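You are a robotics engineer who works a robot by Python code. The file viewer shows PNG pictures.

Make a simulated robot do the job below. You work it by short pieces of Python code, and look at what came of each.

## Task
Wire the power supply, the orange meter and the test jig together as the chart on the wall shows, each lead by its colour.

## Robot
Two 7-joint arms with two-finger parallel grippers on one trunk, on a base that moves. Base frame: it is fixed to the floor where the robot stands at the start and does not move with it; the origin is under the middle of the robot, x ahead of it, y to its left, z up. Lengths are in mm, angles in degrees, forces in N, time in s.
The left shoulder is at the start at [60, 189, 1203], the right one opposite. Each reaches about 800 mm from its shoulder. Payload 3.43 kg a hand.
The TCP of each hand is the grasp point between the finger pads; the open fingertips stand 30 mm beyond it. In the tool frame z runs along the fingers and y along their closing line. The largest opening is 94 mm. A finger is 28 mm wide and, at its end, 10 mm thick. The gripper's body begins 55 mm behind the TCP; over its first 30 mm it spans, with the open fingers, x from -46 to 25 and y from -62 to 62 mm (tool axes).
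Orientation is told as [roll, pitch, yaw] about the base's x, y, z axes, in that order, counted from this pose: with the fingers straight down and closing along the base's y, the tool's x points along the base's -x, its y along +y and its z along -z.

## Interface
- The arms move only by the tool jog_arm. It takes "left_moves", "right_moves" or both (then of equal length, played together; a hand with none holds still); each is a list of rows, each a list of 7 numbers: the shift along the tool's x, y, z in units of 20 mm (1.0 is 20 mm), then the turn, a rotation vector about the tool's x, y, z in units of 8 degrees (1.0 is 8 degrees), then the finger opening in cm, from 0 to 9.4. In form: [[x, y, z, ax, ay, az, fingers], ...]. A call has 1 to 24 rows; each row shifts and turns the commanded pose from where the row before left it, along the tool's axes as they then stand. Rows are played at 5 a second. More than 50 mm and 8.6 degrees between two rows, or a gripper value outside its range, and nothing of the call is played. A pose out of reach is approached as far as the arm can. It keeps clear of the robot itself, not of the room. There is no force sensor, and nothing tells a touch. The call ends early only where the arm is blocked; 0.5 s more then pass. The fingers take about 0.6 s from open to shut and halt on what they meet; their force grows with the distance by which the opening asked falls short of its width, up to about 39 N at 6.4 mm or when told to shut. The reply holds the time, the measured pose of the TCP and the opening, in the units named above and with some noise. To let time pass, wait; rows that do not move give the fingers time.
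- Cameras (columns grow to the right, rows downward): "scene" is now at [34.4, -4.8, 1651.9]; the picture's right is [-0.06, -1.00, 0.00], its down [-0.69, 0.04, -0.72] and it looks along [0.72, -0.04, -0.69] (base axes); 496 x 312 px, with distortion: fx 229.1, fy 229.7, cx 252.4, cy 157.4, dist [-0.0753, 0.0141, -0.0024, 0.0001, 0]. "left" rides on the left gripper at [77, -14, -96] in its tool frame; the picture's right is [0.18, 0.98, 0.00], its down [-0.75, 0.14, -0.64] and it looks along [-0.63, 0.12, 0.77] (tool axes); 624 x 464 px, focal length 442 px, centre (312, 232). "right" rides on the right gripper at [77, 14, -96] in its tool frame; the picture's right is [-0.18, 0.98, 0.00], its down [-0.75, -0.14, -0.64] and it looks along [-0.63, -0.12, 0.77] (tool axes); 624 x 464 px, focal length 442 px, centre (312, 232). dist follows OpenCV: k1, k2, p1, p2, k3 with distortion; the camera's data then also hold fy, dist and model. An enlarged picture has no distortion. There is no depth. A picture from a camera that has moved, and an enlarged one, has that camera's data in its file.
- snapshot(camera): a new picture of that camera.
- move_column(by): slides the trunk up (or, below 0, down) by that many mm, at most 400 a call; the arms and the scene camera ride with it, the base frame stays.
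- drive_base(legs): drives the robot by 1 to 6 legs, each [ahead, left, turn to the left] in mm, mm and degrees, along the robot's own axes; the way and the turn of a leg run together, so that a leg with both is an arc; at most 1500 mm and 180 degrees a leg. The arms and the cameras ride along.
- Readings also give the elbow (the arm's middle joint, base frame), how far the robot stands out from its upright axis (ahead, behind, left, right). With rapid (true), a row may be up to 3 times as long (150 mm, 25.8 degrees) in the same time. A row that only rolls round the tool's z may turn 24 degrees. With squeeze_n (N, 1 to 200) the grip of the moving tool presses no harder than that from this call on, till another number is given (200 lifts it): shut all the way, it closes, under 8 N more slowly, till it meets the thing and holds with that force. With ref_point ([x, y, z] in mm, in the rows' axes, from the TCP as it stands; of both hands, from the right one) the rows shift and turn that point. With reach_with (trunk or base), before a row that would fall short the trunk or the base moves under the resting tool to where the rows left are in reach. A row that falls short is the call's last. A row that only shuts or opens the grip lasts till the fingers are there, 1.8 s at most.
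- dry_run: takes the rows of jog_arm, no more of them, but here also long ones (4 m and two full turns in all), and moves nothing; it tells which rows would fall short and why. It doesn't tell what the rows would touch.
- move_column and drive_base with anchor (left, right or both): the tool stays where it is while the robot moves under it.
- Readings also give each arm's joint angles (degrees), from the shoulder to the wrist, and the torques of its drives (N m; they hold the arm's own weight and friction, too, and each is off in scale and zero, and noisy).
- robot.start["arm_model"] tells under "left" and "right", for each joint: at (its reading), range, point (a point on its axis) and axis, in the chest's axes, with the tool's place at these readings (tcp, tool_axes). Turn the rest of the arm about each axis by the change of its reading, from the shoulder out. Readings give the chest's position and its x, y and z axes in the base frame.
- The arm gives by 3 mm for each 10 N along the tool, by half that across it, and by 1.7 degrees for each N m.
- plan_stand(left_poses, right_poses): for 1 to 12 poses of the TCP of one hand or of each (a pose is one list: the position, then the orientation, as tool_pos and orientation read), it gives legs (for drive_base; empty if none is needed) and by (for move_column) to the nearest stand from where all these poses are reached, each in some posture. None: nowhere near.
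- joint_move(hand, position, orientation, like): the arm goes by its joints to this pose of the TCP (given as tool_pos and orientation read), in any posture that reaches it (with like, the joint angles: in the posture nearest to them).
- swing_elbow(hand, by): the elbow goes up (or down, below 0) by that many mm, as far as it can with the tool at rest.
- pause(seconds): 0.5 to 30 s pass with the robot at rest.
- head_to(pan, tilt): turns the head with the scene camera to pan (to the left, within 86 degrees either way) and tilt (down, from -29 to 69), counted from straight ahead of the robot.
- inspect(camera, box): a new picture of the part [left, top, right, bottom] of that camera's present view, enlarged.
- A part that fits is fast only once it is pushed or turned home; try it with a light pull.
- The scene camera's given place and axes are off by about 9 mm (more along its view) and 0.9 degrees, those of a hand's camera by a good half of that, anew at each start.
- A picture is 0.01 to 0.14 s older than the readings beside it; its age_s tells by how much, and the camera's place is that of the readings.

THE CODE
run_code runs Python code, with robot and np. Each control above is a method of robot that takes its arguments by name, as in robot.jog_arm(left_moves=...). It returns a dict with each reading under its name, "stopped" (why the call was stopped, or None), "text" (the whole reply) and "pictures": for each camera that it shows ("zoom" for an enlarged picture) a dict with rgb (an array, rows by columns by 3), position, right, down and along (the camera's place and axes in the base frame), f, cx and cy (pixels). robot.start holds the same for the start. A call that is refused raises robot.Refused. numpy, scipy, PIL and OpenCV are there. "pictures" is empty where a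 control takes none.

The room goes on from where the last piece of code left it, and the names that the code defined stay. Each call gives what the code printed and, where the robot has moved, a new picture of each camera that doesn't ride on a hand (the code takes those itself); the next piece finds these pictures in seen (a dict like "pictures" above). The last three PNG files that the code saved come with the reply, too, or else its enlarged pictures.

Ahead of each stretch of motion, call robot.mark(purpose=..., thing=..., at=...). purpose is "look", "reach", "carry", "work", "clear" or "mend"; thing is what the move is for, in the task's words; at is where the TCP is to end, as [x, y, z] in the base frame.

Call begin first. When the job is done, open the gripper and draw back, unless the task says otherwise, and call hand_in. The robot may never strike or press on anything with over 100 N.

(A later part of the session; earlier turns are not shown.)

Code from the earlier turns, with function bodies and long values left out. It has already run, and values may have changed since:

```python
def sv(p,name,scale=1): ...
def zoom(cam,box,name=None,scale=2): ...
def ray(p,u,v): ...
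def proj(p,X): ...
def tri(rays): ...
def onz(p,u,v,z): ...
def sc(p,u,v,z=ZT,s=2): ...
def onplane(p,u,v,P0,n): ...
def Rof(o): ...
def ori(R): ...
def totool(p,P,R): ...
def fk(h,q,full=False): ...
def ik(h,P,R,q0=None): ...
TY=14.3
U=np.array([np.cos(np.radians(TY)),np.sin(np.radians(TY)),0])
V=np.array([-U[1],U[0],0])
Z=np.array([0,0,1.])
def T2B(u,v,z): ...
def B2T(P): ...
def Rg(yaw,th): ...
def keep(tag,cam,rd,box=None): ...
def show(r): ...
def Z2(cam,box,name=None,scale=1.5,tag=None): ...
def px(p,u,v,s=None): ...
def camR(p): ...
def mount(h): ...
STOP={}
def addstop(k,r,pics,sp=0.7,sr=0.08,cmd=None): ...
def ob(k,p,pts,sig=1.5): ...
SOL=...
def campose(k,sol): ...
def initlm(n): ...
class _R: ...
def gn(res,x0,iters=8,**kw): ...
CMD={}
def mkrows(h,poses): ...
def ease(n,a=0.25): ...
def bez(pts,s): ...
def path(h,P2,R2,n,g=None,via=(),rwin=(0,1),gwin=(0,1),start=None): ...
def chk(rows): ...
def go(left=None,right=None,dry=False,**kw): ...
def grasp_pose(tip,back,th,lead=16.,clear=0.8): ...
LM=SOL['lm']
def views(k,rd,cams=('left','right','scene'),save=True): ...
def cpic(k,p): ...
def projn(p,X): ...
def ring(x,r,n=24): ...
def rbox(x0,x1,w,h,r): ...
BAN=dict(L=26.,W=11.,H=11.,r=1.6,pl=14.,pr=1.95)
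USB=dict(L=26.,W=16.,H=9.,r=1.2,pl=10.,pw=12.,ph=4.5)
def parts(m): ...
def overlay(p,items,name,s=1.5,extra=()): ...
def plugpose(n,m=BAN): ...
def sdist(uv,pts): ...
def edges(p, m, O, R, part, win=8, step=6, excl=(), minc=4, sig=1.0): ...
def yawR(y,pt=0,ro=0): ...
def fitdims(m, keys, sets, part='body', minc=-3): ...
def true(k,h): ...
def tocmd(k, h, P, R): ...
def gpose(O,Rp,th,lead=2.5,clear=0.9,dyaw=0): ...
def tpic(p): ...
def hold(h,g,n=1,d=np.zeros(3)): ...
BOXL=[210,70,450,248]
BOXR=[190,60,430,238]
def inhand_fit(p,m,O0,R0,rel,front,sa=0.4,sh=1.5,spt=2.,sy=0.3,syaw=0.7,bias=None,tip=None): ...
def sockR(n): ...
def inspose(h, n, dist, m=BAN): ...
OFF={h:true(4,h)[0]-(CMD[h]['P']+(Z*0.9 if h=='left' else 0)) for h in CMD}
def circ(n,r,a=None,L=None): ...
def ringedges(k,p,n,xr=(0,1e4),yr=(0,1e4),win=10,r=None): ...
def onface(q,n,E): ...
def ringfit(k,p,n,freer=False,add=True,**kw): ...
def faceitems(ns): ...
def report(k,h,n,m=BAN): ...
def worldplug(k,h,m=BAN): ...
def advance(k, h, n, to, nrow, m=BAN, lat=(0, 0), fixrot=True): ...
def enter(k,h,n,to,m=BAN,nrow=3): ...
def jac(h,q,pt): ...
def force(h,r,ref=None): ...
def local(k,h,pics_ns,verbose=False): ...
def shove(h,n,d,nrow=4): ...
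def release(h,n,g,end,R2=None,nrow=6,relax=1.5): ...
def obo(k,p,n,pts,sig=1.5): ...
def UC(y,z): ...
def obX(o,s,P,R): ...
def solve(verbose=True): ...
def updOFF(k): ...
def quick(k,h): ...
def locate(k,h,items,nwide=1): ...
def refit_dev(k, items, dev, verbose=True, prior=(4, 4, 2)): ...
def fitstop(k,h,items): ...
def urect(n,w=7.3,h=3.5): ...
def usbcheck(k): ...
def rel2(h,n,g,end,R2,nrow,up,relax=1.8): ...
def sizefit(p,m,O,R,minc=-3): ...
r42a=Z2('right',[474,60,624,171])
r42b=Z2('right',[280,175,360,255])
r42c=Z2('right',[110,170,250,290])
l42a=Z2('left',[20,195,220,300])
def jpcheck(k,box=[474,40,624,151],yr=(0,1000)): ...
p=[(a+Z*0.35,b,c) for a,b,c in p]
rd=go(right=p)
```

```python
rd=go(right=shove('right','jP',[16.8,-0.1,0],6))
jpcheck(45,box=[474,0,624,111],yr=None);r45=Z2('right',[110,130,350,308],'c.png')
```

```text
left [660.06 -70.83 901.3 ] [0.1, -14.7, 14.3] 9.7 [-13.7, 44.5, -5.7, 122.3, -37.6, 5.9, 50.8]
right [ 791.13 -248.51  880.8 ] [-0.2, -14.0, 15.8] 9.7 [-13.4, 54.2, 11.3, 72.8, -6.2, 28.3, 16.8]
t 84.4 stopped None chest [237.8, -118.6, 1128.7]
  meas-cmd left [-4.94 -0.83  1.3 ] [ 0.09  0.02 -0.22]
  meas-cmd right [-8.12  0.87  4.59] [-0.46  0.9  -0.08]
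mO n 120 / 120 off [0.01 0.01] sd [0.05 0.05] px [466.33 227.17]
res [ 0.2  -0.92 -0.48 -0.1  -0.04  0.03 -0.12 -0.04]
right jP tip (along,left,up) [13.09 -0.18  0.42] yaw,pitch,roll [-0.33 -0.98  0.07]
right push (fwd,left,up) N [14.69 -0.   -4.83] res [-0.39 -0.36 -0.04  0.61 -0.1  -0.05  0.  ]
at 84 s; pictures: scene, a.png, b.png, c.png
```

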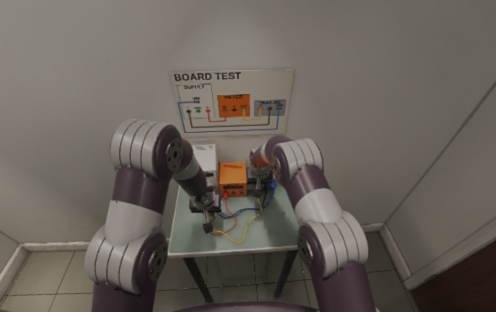

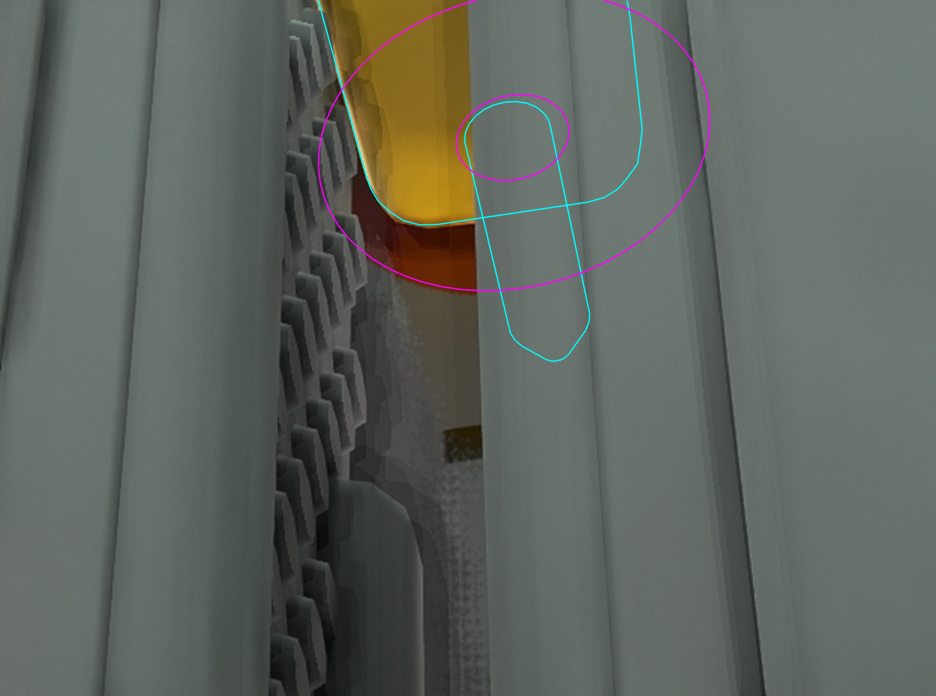

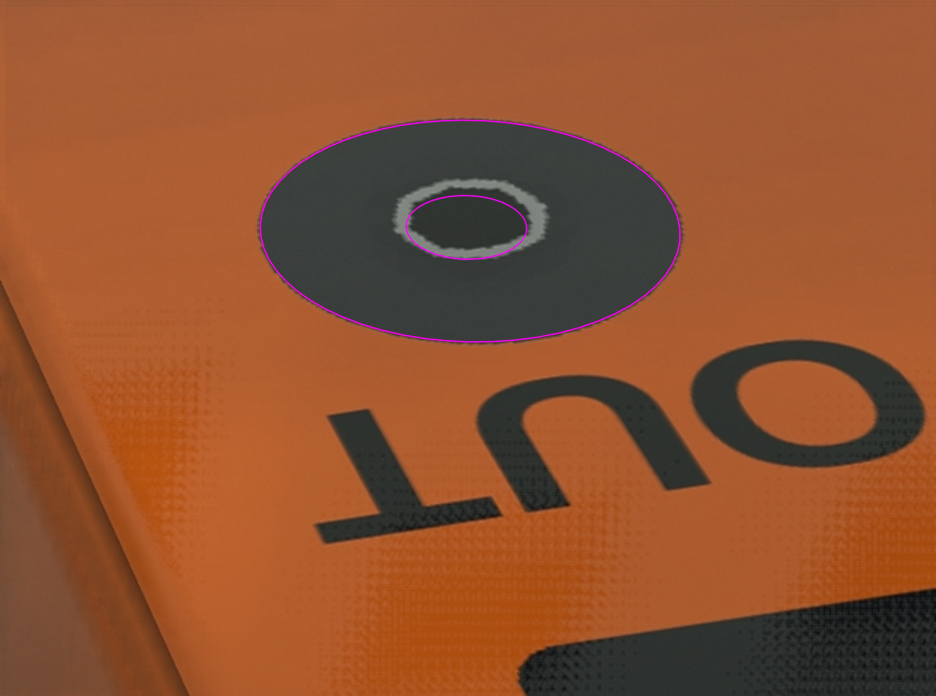

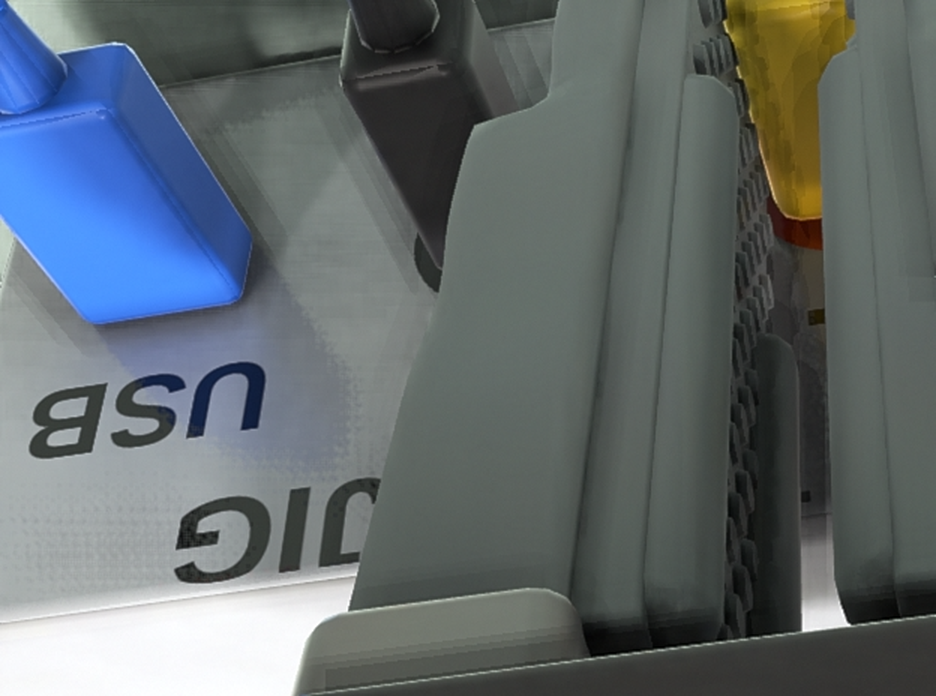

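```python
rd=go(right=shove('right','jP',[-8.6,0,0.3],3))
jpcheck(46,box=[474,0,624,111],yr=None)
```

```text
left [664.43 -70.29 901.  ] [0.1, -14.6, 14.3] 9.7 [-13.7, 44.4, -5.6, 122.4, -37.7, 5.9, 50.9]
right [ 791.17 -249.55  879.3 ] [-0.2, -14.9, 15.8] 9.7 [-13.6, 52.6, 12.3, 74.6, -7.4, 26.0, 18.2]
t 85.3 stopped None chest [241.7, -118.3, 1129.0]
  meas-cmd left [-0.57 -0.29  1.  ] [ 0.07  0.12 -0.22]
  meas-cmd right [0.52 0.05 2.79] [-0.21  0.03 -0.08]
mO n 120 / 120 off [-0.01  0.03] sd [0.05 0.05] px [471.16 236.85]
res [-1.05 -0.02 -0.57 -0.07  0.02  0.11  0.01 -0.13]
right jP tip (along,left,up) [12.67 -0.45  0.97] yaw,pitch,roll [-0.38 -0.08  0.13]
right push (fwd,left,up) N [ 0.24  1.29 -2.41] res [-0.02 -0.03  0.12 -0.13 -0.01  0.01 -0.02]
at 85 s; pictures: scene, a.png, b.png
```

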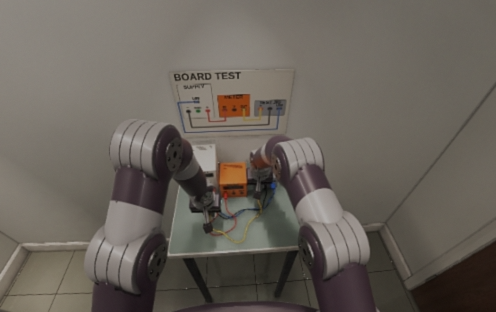

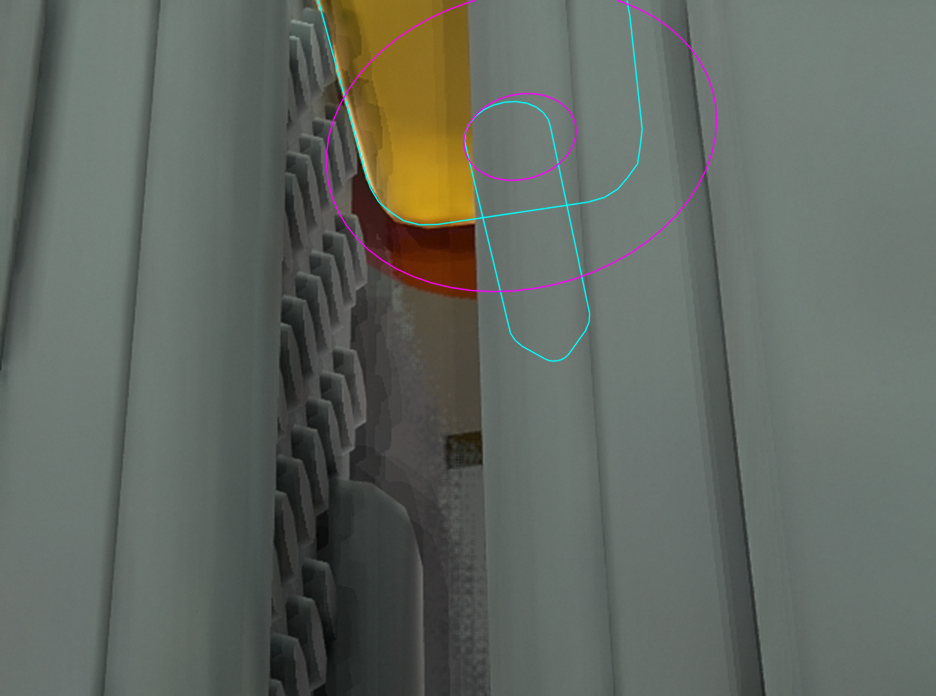

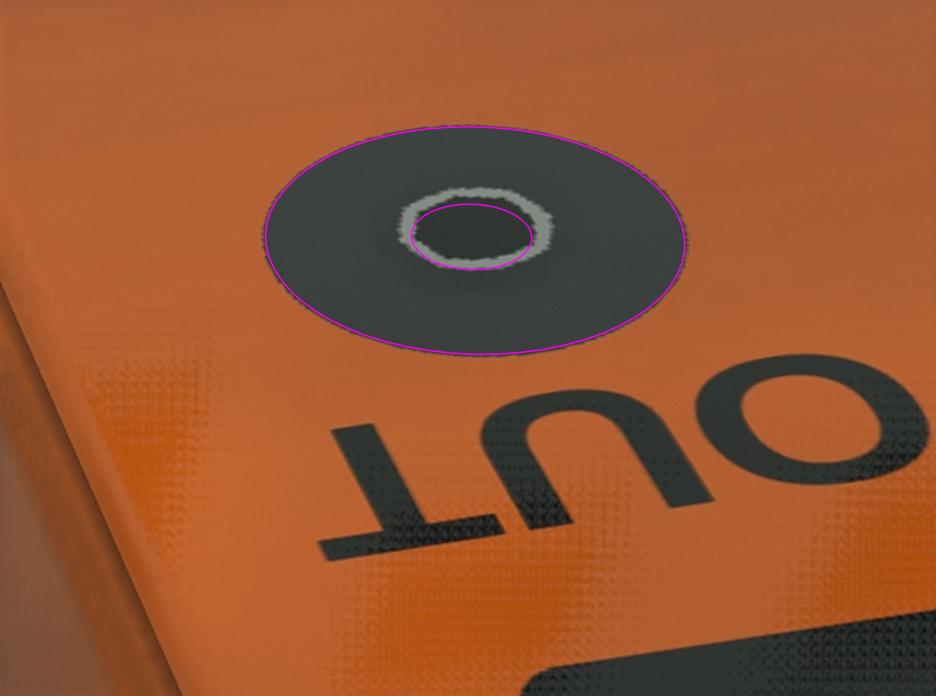

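```python
rd=go(right=shove('right','jP',[-1.5,0,0.2],2))
jpcheck(47,box=[474,0,624,111],yr=None)
```

```text
left [664.62 -70.34 901.1 ] [0.1, -14.5, 14.3] 9.7 [-13.7, 44.2, -5.6, 122.5, -37.9, 5.9, 51.1]
right [ 791.15 -249.65  879.2 ] [-0.1, -15.0, 15.8] 9.7 [-13.6, 52.3, 12.5, 75.0, -7.5, 25.6, 18.3]
t 85.7 stopped None chest [242.2, -119.0, 1129.7]
  meas-cmd left [-0.38 -0.34  1.1 ] [ 0.04  0.21 -0.22]
  meas-cmd right [ 2.   -0.    2.49] [-0.09 -0.04 -0.05]
mO n 120 / 120 off [-0.    0.01] sd [0.05 0.05] px [471.53 238.61]
res [-0.38 -0.16 -0.33 -0.05  0.    0.05 -0.02 -0.07]
right jP tip (along,left,up) [12.74 -0.37  0.79] yaw,pitch,roll [-0.39  0.05  0.18]
right push (fwd,left,up) N [-4.05  0.9  -0.05] res [-0.01  0.32 -0.03 -0.43  0.01  0.04  0.01]
at 86 s; pictures: scene, a.png, b.png
```

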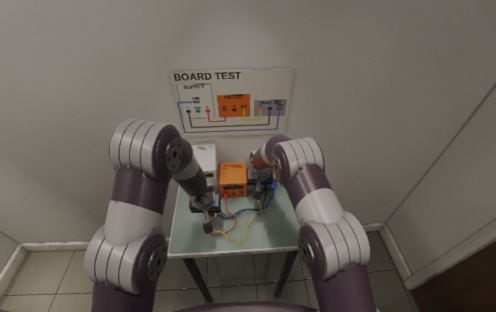

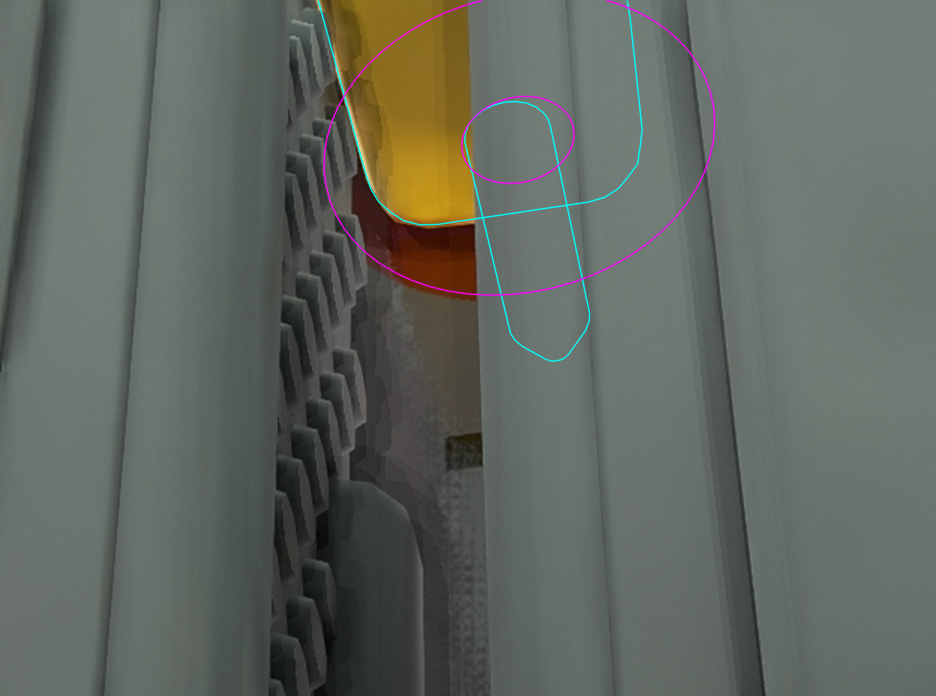

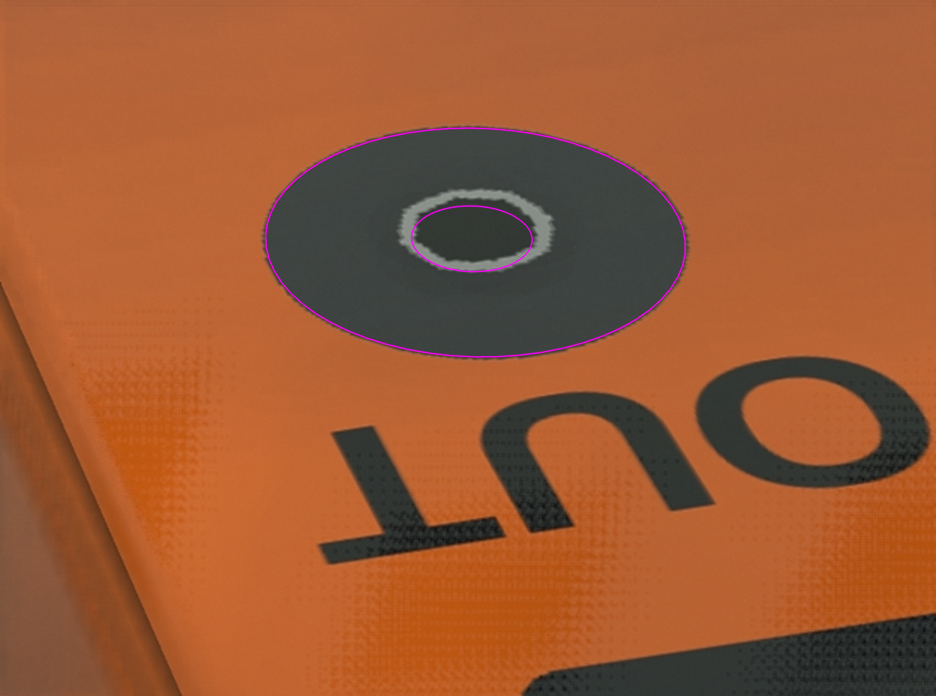

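```python
eR=T2B(650,-385,955);RwR=Rg(TY+18,15)
Rs=sockR('jP');P0=CMD['right']['P']+Rs[:,0]*2;R0=CMD['right']['R']
pr=[(P0,R0,2.0)]*2+path('right',eR,RwR,11,via=[P0+Z*60-Rs[:,0]*15,P0+Z*70-Rs[:,0]*60-V*60],start=(P0,R0,2.0),rwin=(0.35,1))
pr=[(a,b,c if i<7 else 5.0) for i,(a,b,c) in enumerate(pr)]
iL=inspose('left','mO',12);aL=iL[0]-OFF['left']
pl=hold('left',0,7)+path('left',aL,iL[1],10,via=[T2B(670,-140,905),aL-U*38+Z*16])
for a,b in zip(pl,pr+[pr[-1]]*4): print(B2T(a[0]),B2T(b[0]),b[2])
r=go(pl,pr,dry=True)
if 'every row' in r['text']:
    robot.mark(purpose='carry',thing='yellow lead',at=iL[0].round(1).tolist())
    rd=go(pl,pr)
    V48=views(48,rd)
    s48=Z2('scene',[172,170,302,252],'s.png',2)
```

```text
[665. -70. 900.] [ 791.15 -249.59  876.71] 2.0
[665. -70. 900.] [ 791.15 -249.59  876.71] 2.0
[665. -70. 900.] [ 790.12 -249.71  880.6 ] 2.0
[665. -70. 900.] [ 786.48 -251.08  891.44] 2.0
[665. -70. 900.] [ 778.75 -256.54  906.71] 2.0
[665. -70. 900.] [ 767.53 -266.89  920.35] 2.0
[665. -70. 900.] [ 753.49 -281.25  930.93] 2.0
[665.42 -75.54 900.36] [ 736.57 -299.1   938.98] 5.0
[667.   -91.49 901.01] [ 716.69 -319.93  945.01] 5.0
[ 670.46 -114.51  900.79] [ 693.8  -343.22  949.53] 5.0
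[ 675.54 -135.6   899.07] [ 670.63 -365.81  952.73] 5.0
[ 682.23 -153.2   896.03] [ 655.31 -380.14  954.45] 5.0
[ 690.67 -167.08  891.87] [ 650. -385.  955.] 5.0
[ 701.03 -176.96  886.79] [ 650. -385.  955.] 5.0
[ 712.77 -182.43  881.3 ] [ 650. -385.  955.] 5.0
[ 721.21 -183.81  877.59] [ 650. -385.  955.] 5.0
[ 724.2  -183.91  876.31] [ 650. -385.  955.] 5.0
[(np.float64(23.28492745876611), np.float64(0.0)), (np.float64(32.96990696923484), np.float64(3.0715526768069594))]
every row is in reach
left [ 722.39 -185.79  877.6 ] [0.1, -14.5, 14.2] 9.7 [-26.0, 59.1, -9.7, 98.4, -19.3, 20.1, 43.6]
right [ 649.37 -386.05  955.8 ] [0.1, -15.0, 32.2] 49.9 [6.4, 16.3, 25.8, 109.2, 22.8, 16.2, -45.8]
t 89.4 stopped None chest [240.9, -118.0, 1129.2]
  meas-cmd left [-1.81 -1.88  1.29] [ 0.04  0.21 -0.32]
  meas-cmd right [-0.63 -1.05  0.8 ] [ 0.08  0.05 -0.07]
at 89 s; pictures: scene, l.png, r.png, s.png
```

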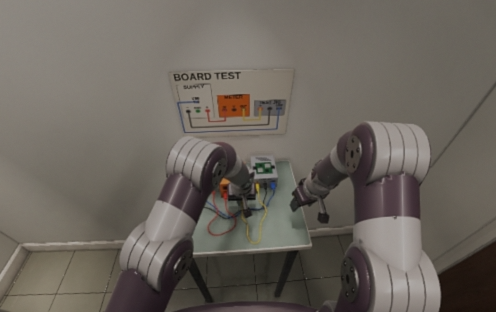

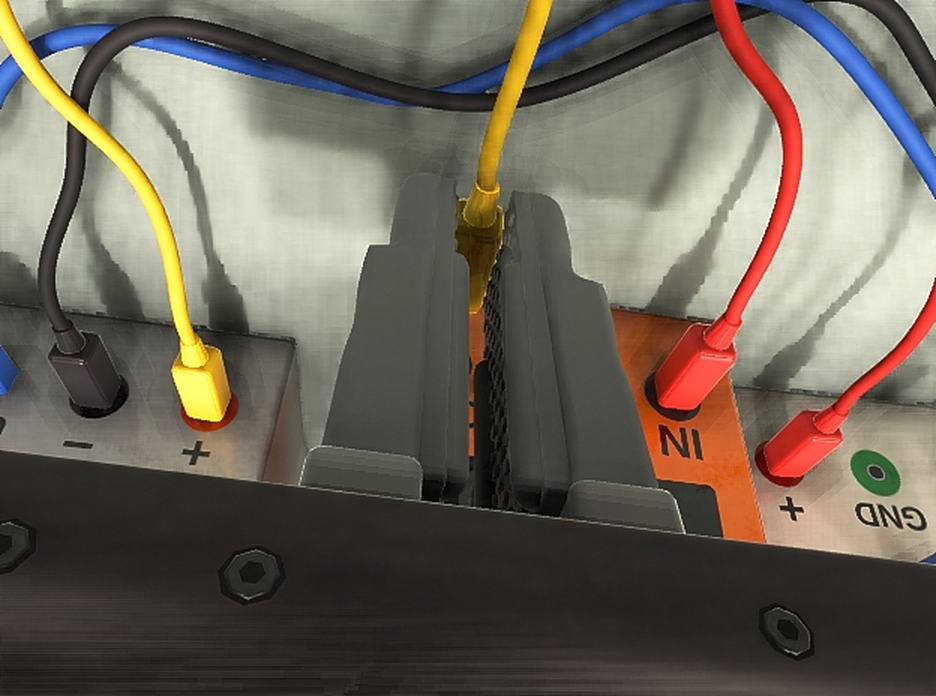

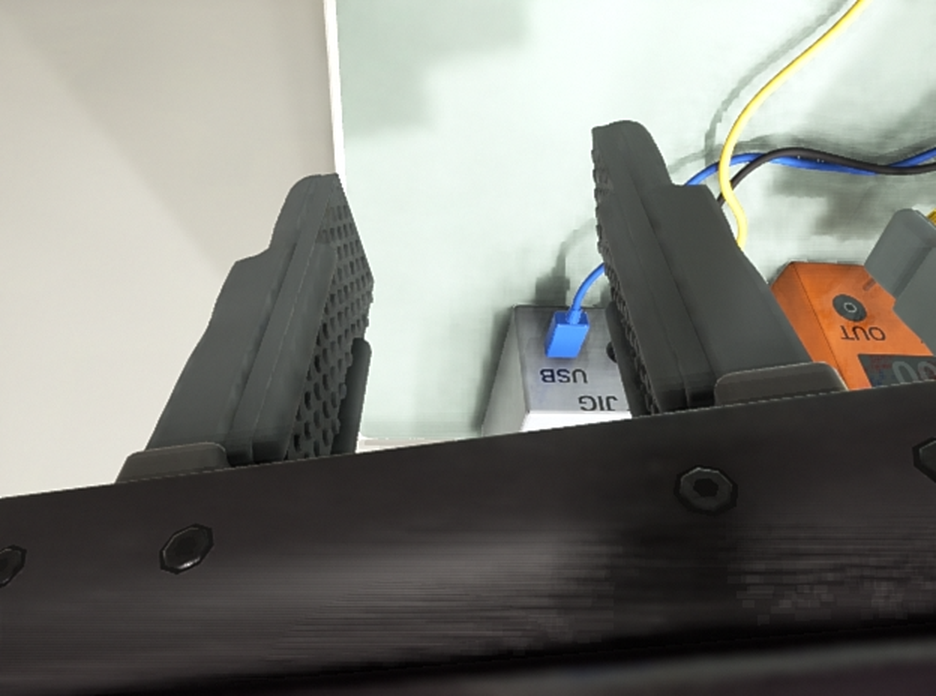

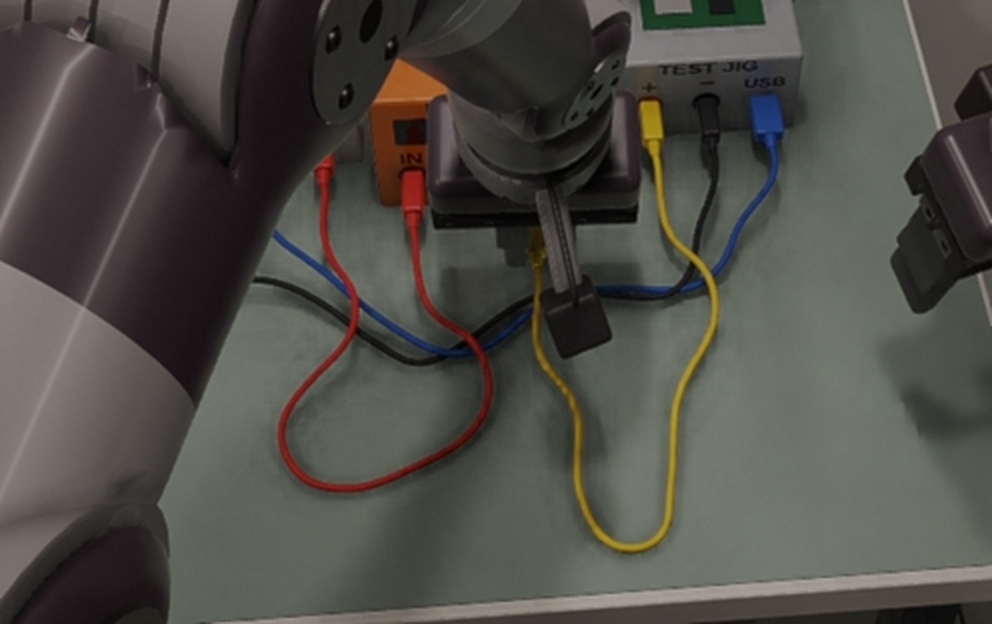

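```python
l48a=Z2('left',[10,205,190,320]);l48b=Z2('left',[410,205,624,364]);l48=Z2('left',BOXL);r48a=Z2('right',[524,140,624,230])
locate(48,'left',[(l48b,'sG',{})],1)
locate(48,'left',[(l48b,'sG',{}),(l48b,'mI',dict(yr=(230,1000),win=8)),(l48a,'jP',dict(yr=(400,1000),win=8)),(l48a,'jM',dict(yr=(340,1000),win=8))],0)
locate(48,'right',[(r48a,'mO',{})],1)
report(48,'left','mO')
overlay(cpic(48,l48a),[(BAN,LM['jP'],sockR('jP')),(BAN,LM['jM'],sockR('jM'))],'a.png',extra=faceitems(['jP','jM']));overlay(cpic(48,l48),[worldplug(48,'left')],'b.png',extra=faceitems(['mO']));overlay(cpic(48,r48a),[worldplug(48,'left')],'c.png',extra=faceitems(['mO']))
```

```text
sG n 120 / 120 off [-0.01 -0.01] sd [0.05 0.05] px [759.22 481.83]
res [-0.12  0.52  0.95  0.31 -0.06  0.08  0.08  0.13]
sG n 120 / 120 off [ 0.01 -0.08] sd [0.05 0.05] px [759.25 481.82]
mI n 61 / 61 off [0.02 0.04] sd [0.06 0.08] px [168.05 256.14]
jP n 58 / 58 off [-0.02  0.04] sd [0.06 0.09] px [676.13 396.48]
jM n 62 / 64 off [0.02 0.  ] sd [0.06 0.08] px [292.14 350.72]
res [-0.25  0.43  0.67  1.08  0.1  -0.19  0.11  0.61 -0.15 -0.27  0.3  -0.24 -0.18  0.01]
mO n 120 / 120 off [-0.03  0.01] sd [0.05 0.05] px [489.85 505.22]
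res [-0.71  0.48  0.12  0.15  0.13  0.38  0.15 -0.04]
left mO tip (along,left,up) [-12.52  -0.39  -0.44] yaw,pitch,roll [ 0.3  -0.18  0.08]
at 89 s; pictures: a.png, b.png, c.png
```

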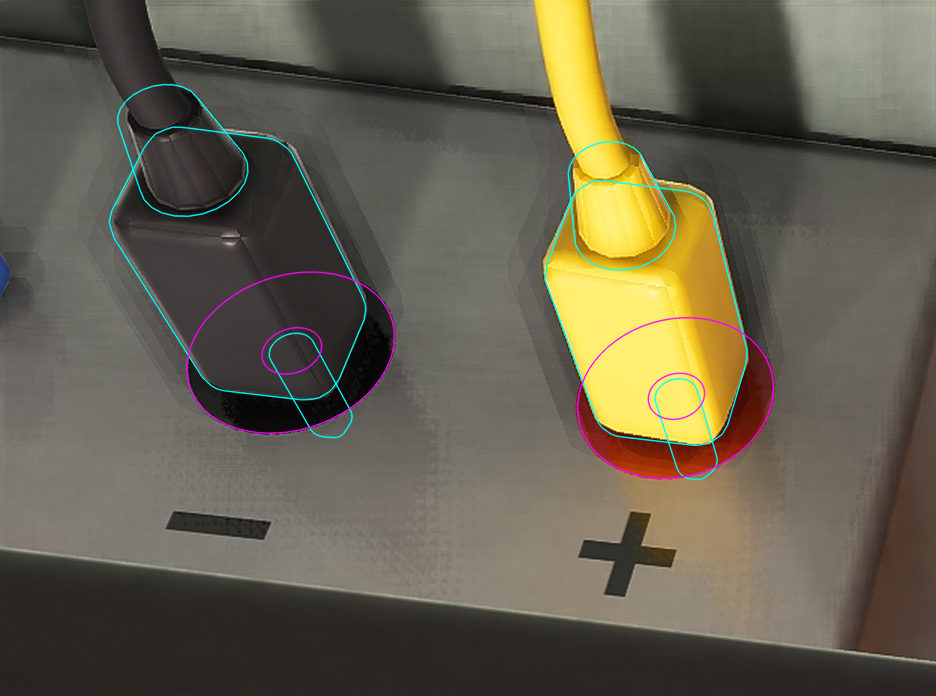

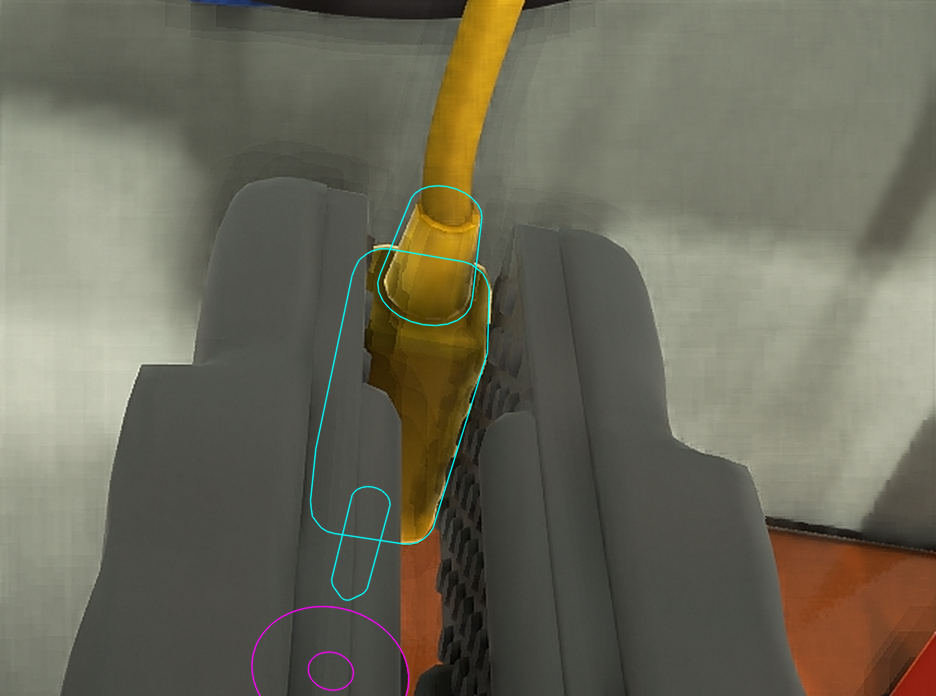

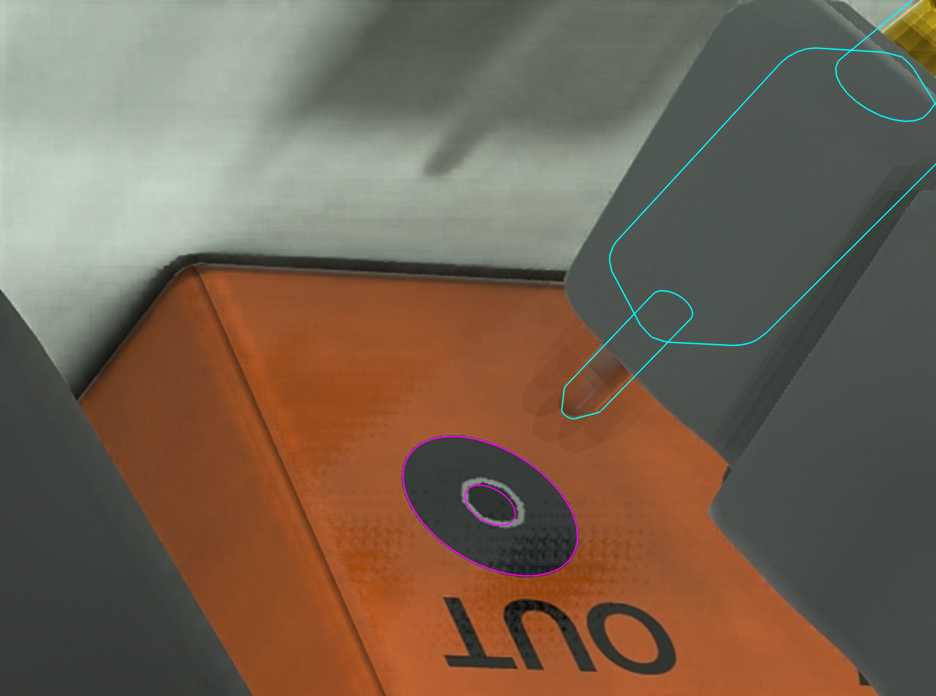

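```python
robot.mark(purpose='carry',thing='yellow lead',at=inspose('left','mO',1)[0].round(1).tolist())
rd=go(advance(48,'left','mO',-1.6,4,lat=(-0.1,-0.2)))
TQREF={h:np.array(rd[h+'_joint torques']) for h in CMD}
def mocheck(k,refit=False):
    views(k,rd,save=False)
    a=Z2('left',[0,170,190,311]);b=Z2('left',[410,180,624,339]);c=Z2('left',[270,170,370,270]);r_=Z2('right',[524,150,624,240])
    locate(k,'left',[(b,'sG',{})],1)
    yj=lambda p,n:(projn(cpic(k,p),LM[n])[0,1]*1.5,1000)
    its=[(b,'sG',{}),(a,'jP',dict(yr=yj(a,'jP'),win=8)),(a,'jM',dict(yr=yj(a,'jM'),win=8))]
    if not refit: its.append((b,'mI',dict(yr=yj(b,'mI'),win=8)))
    locate(k,'left',its,0)
    if refit: refit_dev(k,[(b,'mI',dict(yr=yj(b,'mI')))],'m',prior=(4,1,1))
    SOL['pose'][(k,'right')]=np.zeros(6);STOP[(k,'right')]=STOP[(48,'right')];SOL['pose'][(k,'right')]=SOL['pose'][(48,'right')].copy()
    report(k,'left','mO');force('left',rd)
    overlay(cpic(k,c),[worldplug(k,'left')],'a.png',extra=faceitems(['mO']));sv(r_,'b.png',1.5);overlay(cpic(k,b),[],'c.png',extra=faceitems(['mI','mV','sG']))
mocheck(49)
```

```text
left mO tip (along,left,up) [-12.52  -0.39  -0.44] yaw,pitch,roll [ 0.3  -0.18  0.08]
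left [ 733.12 -185.01  878.4 ] [0.1, -14.6, 14.2] 9.7 [-25.4, 60.5, -10.2, 95.6, -17.5, 21.8, 41.1]
right [ 649.44 -386.18  955.8 ] [0.1, -15.0, 32.2] 49.9 [6.4, 16.3, 25.8, 109.2, 22.8, 16.2, -45.8]
t 90.5 stopped None chest [240.9, -118.1, 1129.2]
  meas-cmd left [-2.   -1.44  1.85] [ 0.07  0.12 -0.32]
  meas-cmd right [-0.56 -1.18  0.8 ] [ 0.08  0.05 -0.07]
sG n 120 / 120 off [-0.    0.01] sd [0.05 0.05] px [835.82 544.05]
res [ 0.1  -0.18 -0.24 -0.09  0.01 -0.04 -0.03 -0.03]
sG n 120 / 120 off [ 0.03 -0.06] sd [0.05 0.05] px [835.84 544.05]
jP n 61 / 61 off [-0.03  0.05] sd [0.06 0.08] px [683.54 435.93]
jM n 59 / 61 off [0.03 0.  ] sd [0.06 0.09] px [303.19 389.54]
mI n 53 / 53 off [-0.    0.03] sd [0.06 0.09] px [228.8 298.8]
res [ 0.08  0.06 -0.65  0.63  0.23 -0.52 -0.12  0.43  0.42 -0.27 -0.24 -0.03 -0.05 -0.22]
left mO tip (along,left,up) [-1.35 -1.16 -0.03] yaw,pitch,roll [ 0.3  -0.11  0.09]
left push (fwd,left,up) N [0. 0. 0.] res [0. 0. 0. 0. 0. 0. 0.]
at 91 s; pictures: scene, a.png, b.png, c.png
```

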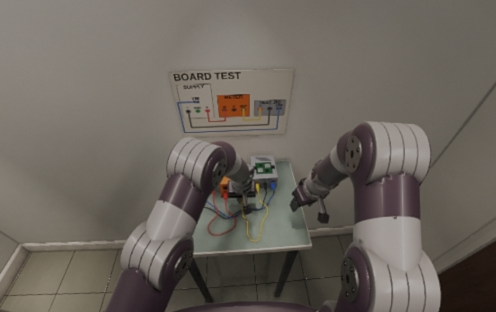

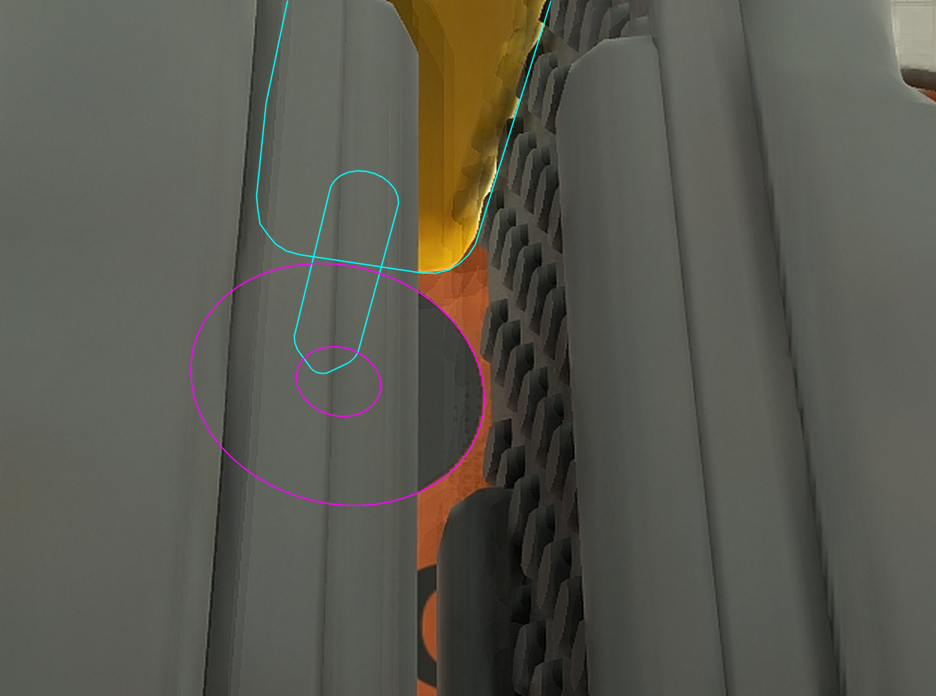

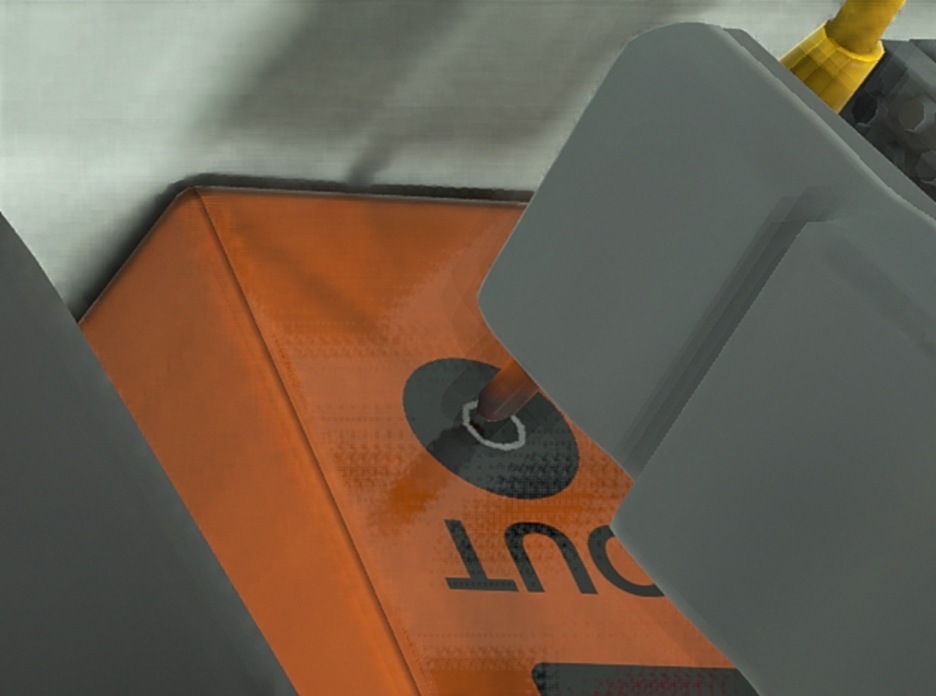

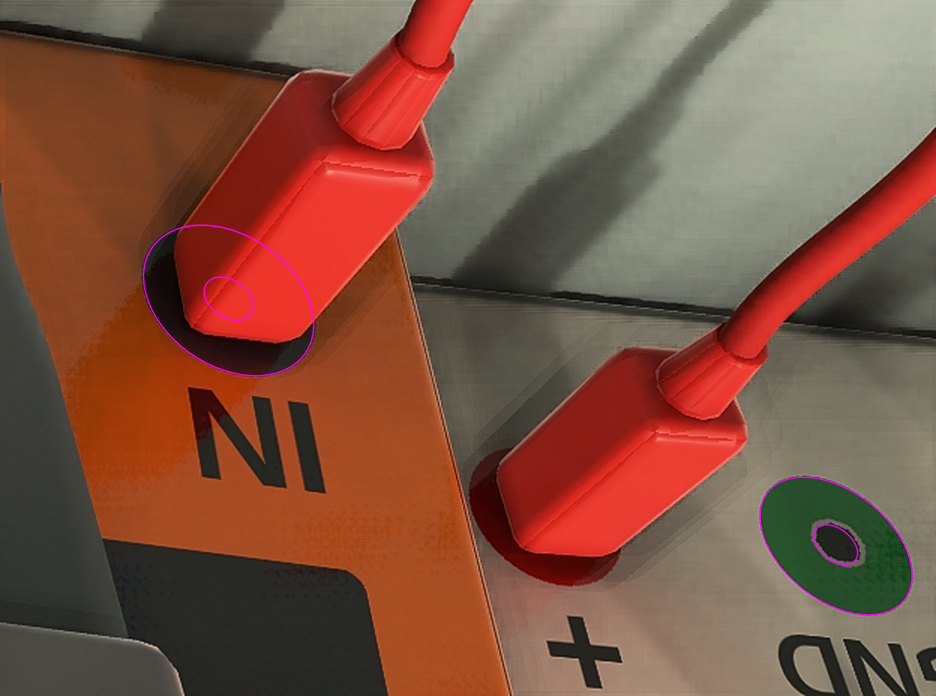

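```python
robot.mark(purpose='work',thing='yellow lead',at=inspose('left','mO',-14)[0].round(1).tolist())
p=enter(49,'left','mO',4);p=[(a-V*0.2,b,c) for a,b,c in p]
rd=go(p)
mocheck(50)
```

```text
left mO tip (along,left,up) [-1.35 -1.16 -0.03] yaw,pitch,roll [ 0.3  -0.11  0.09]
left [ 738.99 -185.06  878.2 ] [0.0, -14.6, 14.1] 9.7 [-24.9, 61.0, -10.4, 94.5, -16.4, 22.4, 39.4]
right [ 649.44 -386.59  955.7 ] [0.1, -15.0, 32.2] 49.9 [6.4, 16.4, 25.8, 109.1, 22.8, 16.2, -45.7]
t 91.8 stopped None chest [240.6, -118.5, 1129.3]
  meas-cmd left [-1.48 -2.48  1.62] [-0.02  0.09 -0.45]
  meas-cmd right [-0.56 -1.59  0.7 ] [ 0.08  0.05 -0.07]
sG n 105 / 105 off [-0.02  0.01] sd [0.06 0.05] px [860.11 518.68]
res [-0.89  0.4  -0.14 -0.02  0.05  0.28  0.11 -0.07]
sG n 105 / 105 off [ 0.03 -0.06] sd [0.06 0.05] px [860.21 518.7 ]
jP n 61 / 61 off [-0.05  0.03] sd [0.06 0.08] px [661.47 400.46]
jM n 59 / 61 off [ 0.01 -0.02] sd [0.06 0.09] px [273.26 352.54]
mI n 54 / 54 off [0.   0.02] sd [0.06 0.09] px [240.18 262.37]
res [-0.52  1.31 -0.93  0.77  0.3  -0.17 -0.    0.41  0.48 -0.28 -0.18 -0.01 -0.08 -0.23]
left mO tip (along,left,up) [3.68 0.23 0.29] yaw,pitch,roll [ 0.16 -0.13  0.02]
left push (fwd,left,up) N [ 1.47  1.51 -1.44] res [ 0.12 -0.12  0.19 -0.14  0.04  0.   -0.01]
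at 92 s; pictures: scene, a.png, b.png, c.png
```

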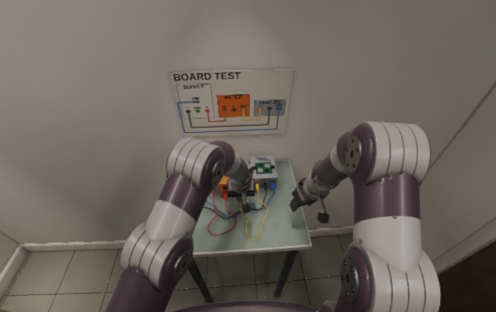

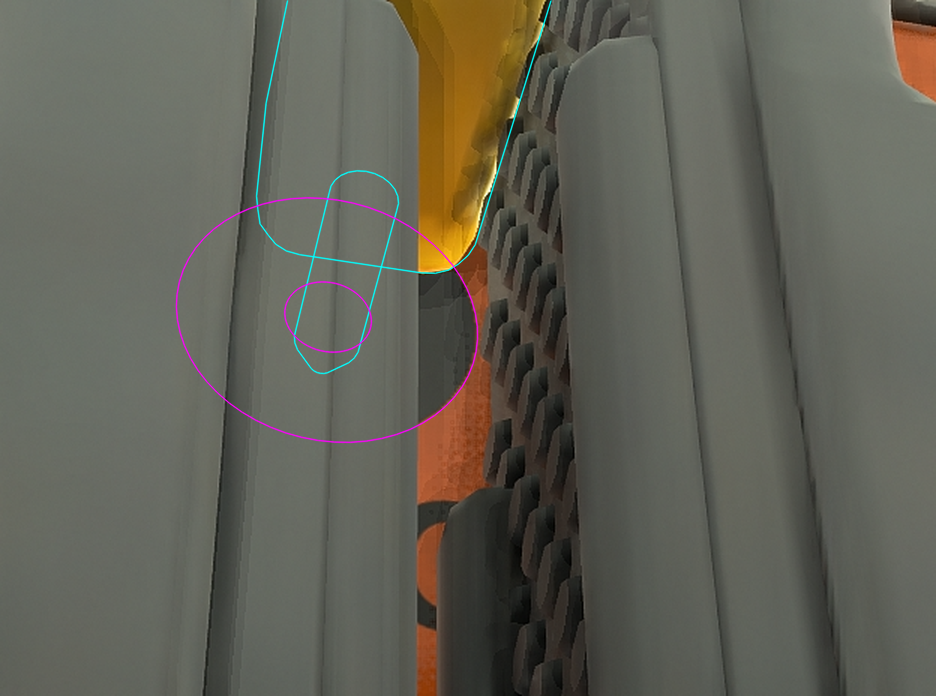

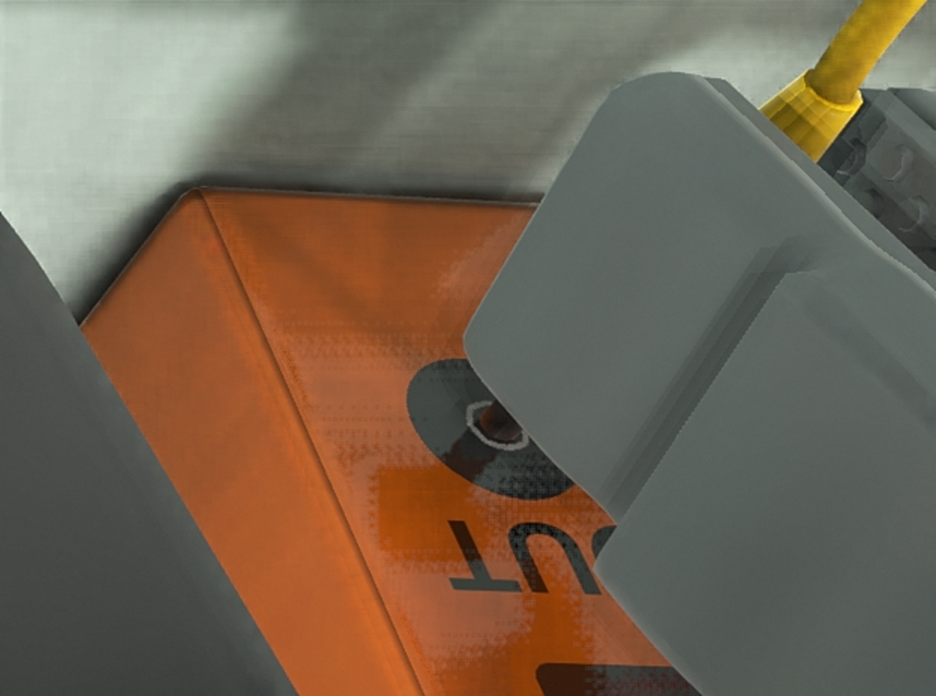

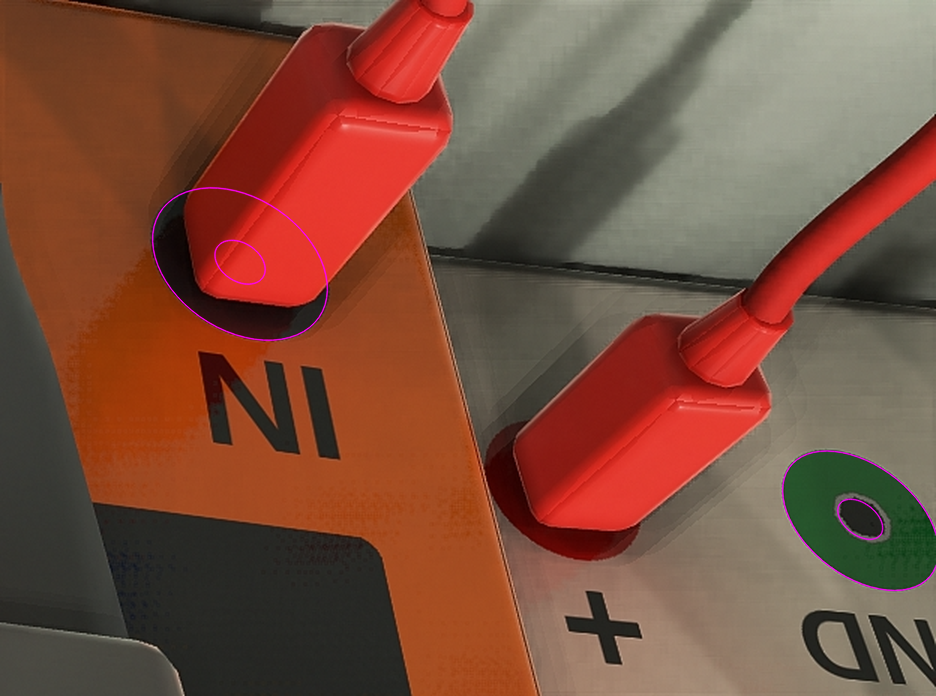

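```python
rd=go(shove('left','mO',[15.3,-0.2,0],6))
mocheck(51,True)
```

```text
left [ 748.16 -184.3   878.9 ] [0.3, -14.3, 14.3] 9.7 [-24.3, 63.1, -11.1, 90.6, -14.2, 25.2, 36.7]
right [ 647.62 -384.78  957.2 ] [0.1, -15.1, 32.2] 49.9 [6.4, 16.5, 25.8, 109.0, 22.7, 16.3, -45.6]
t 93.2 stopped None chest [239.5, -119.2, 1128.5]
  meas-cmd left [-7.61 -1.59  2.32] [ 0.18  0.46 -0.17]
  meas-cmd right [-2.38  0.22  2.2 ] [ 0.14 -0.03 -0.07]
sG n 61 / 61 off [-0.01  0.02] sd [0.08 0.06] px [929.51 472.89]
res [-0.1  -0.56 -1.35 -0.38  0.04  0.02 -0.06 -0.18]
sG n 62 / 62 off [ 0.04 -0.  ] sd [0.08 0.06] px [929.64 472.92]
jP n 61 / 61 off [-0.06  0.04] sd [0.06 0.08] px [641.28 337.31]
jM n 58 / 61 off [ 0.06 -0.01] sd [0.06 0.09] px [232.92 286.27]
res [-0.07 -0.2  -1.64 -0.13  0.13 -0.47 -0.19  0.01  0.73 -0.2  -0.54 -0.  ]
m moved (u,v,deg) [ 0.31 -0.1   0.53] pts [54] median 0.2411907618455622
left mO tip (along,left,up) [13.34  0.05  0.14] yaw,pitch,roll [-0.14 -0.48  0.23]
left push (fwd,left,up) N [12.43  0.37 -4.6 ] res [ 1.09  0.01 -0.17 -0.13  0.26 -0.01 -0.06]
at 93 s; pictures: scene, a.png, b.png, c.png
```

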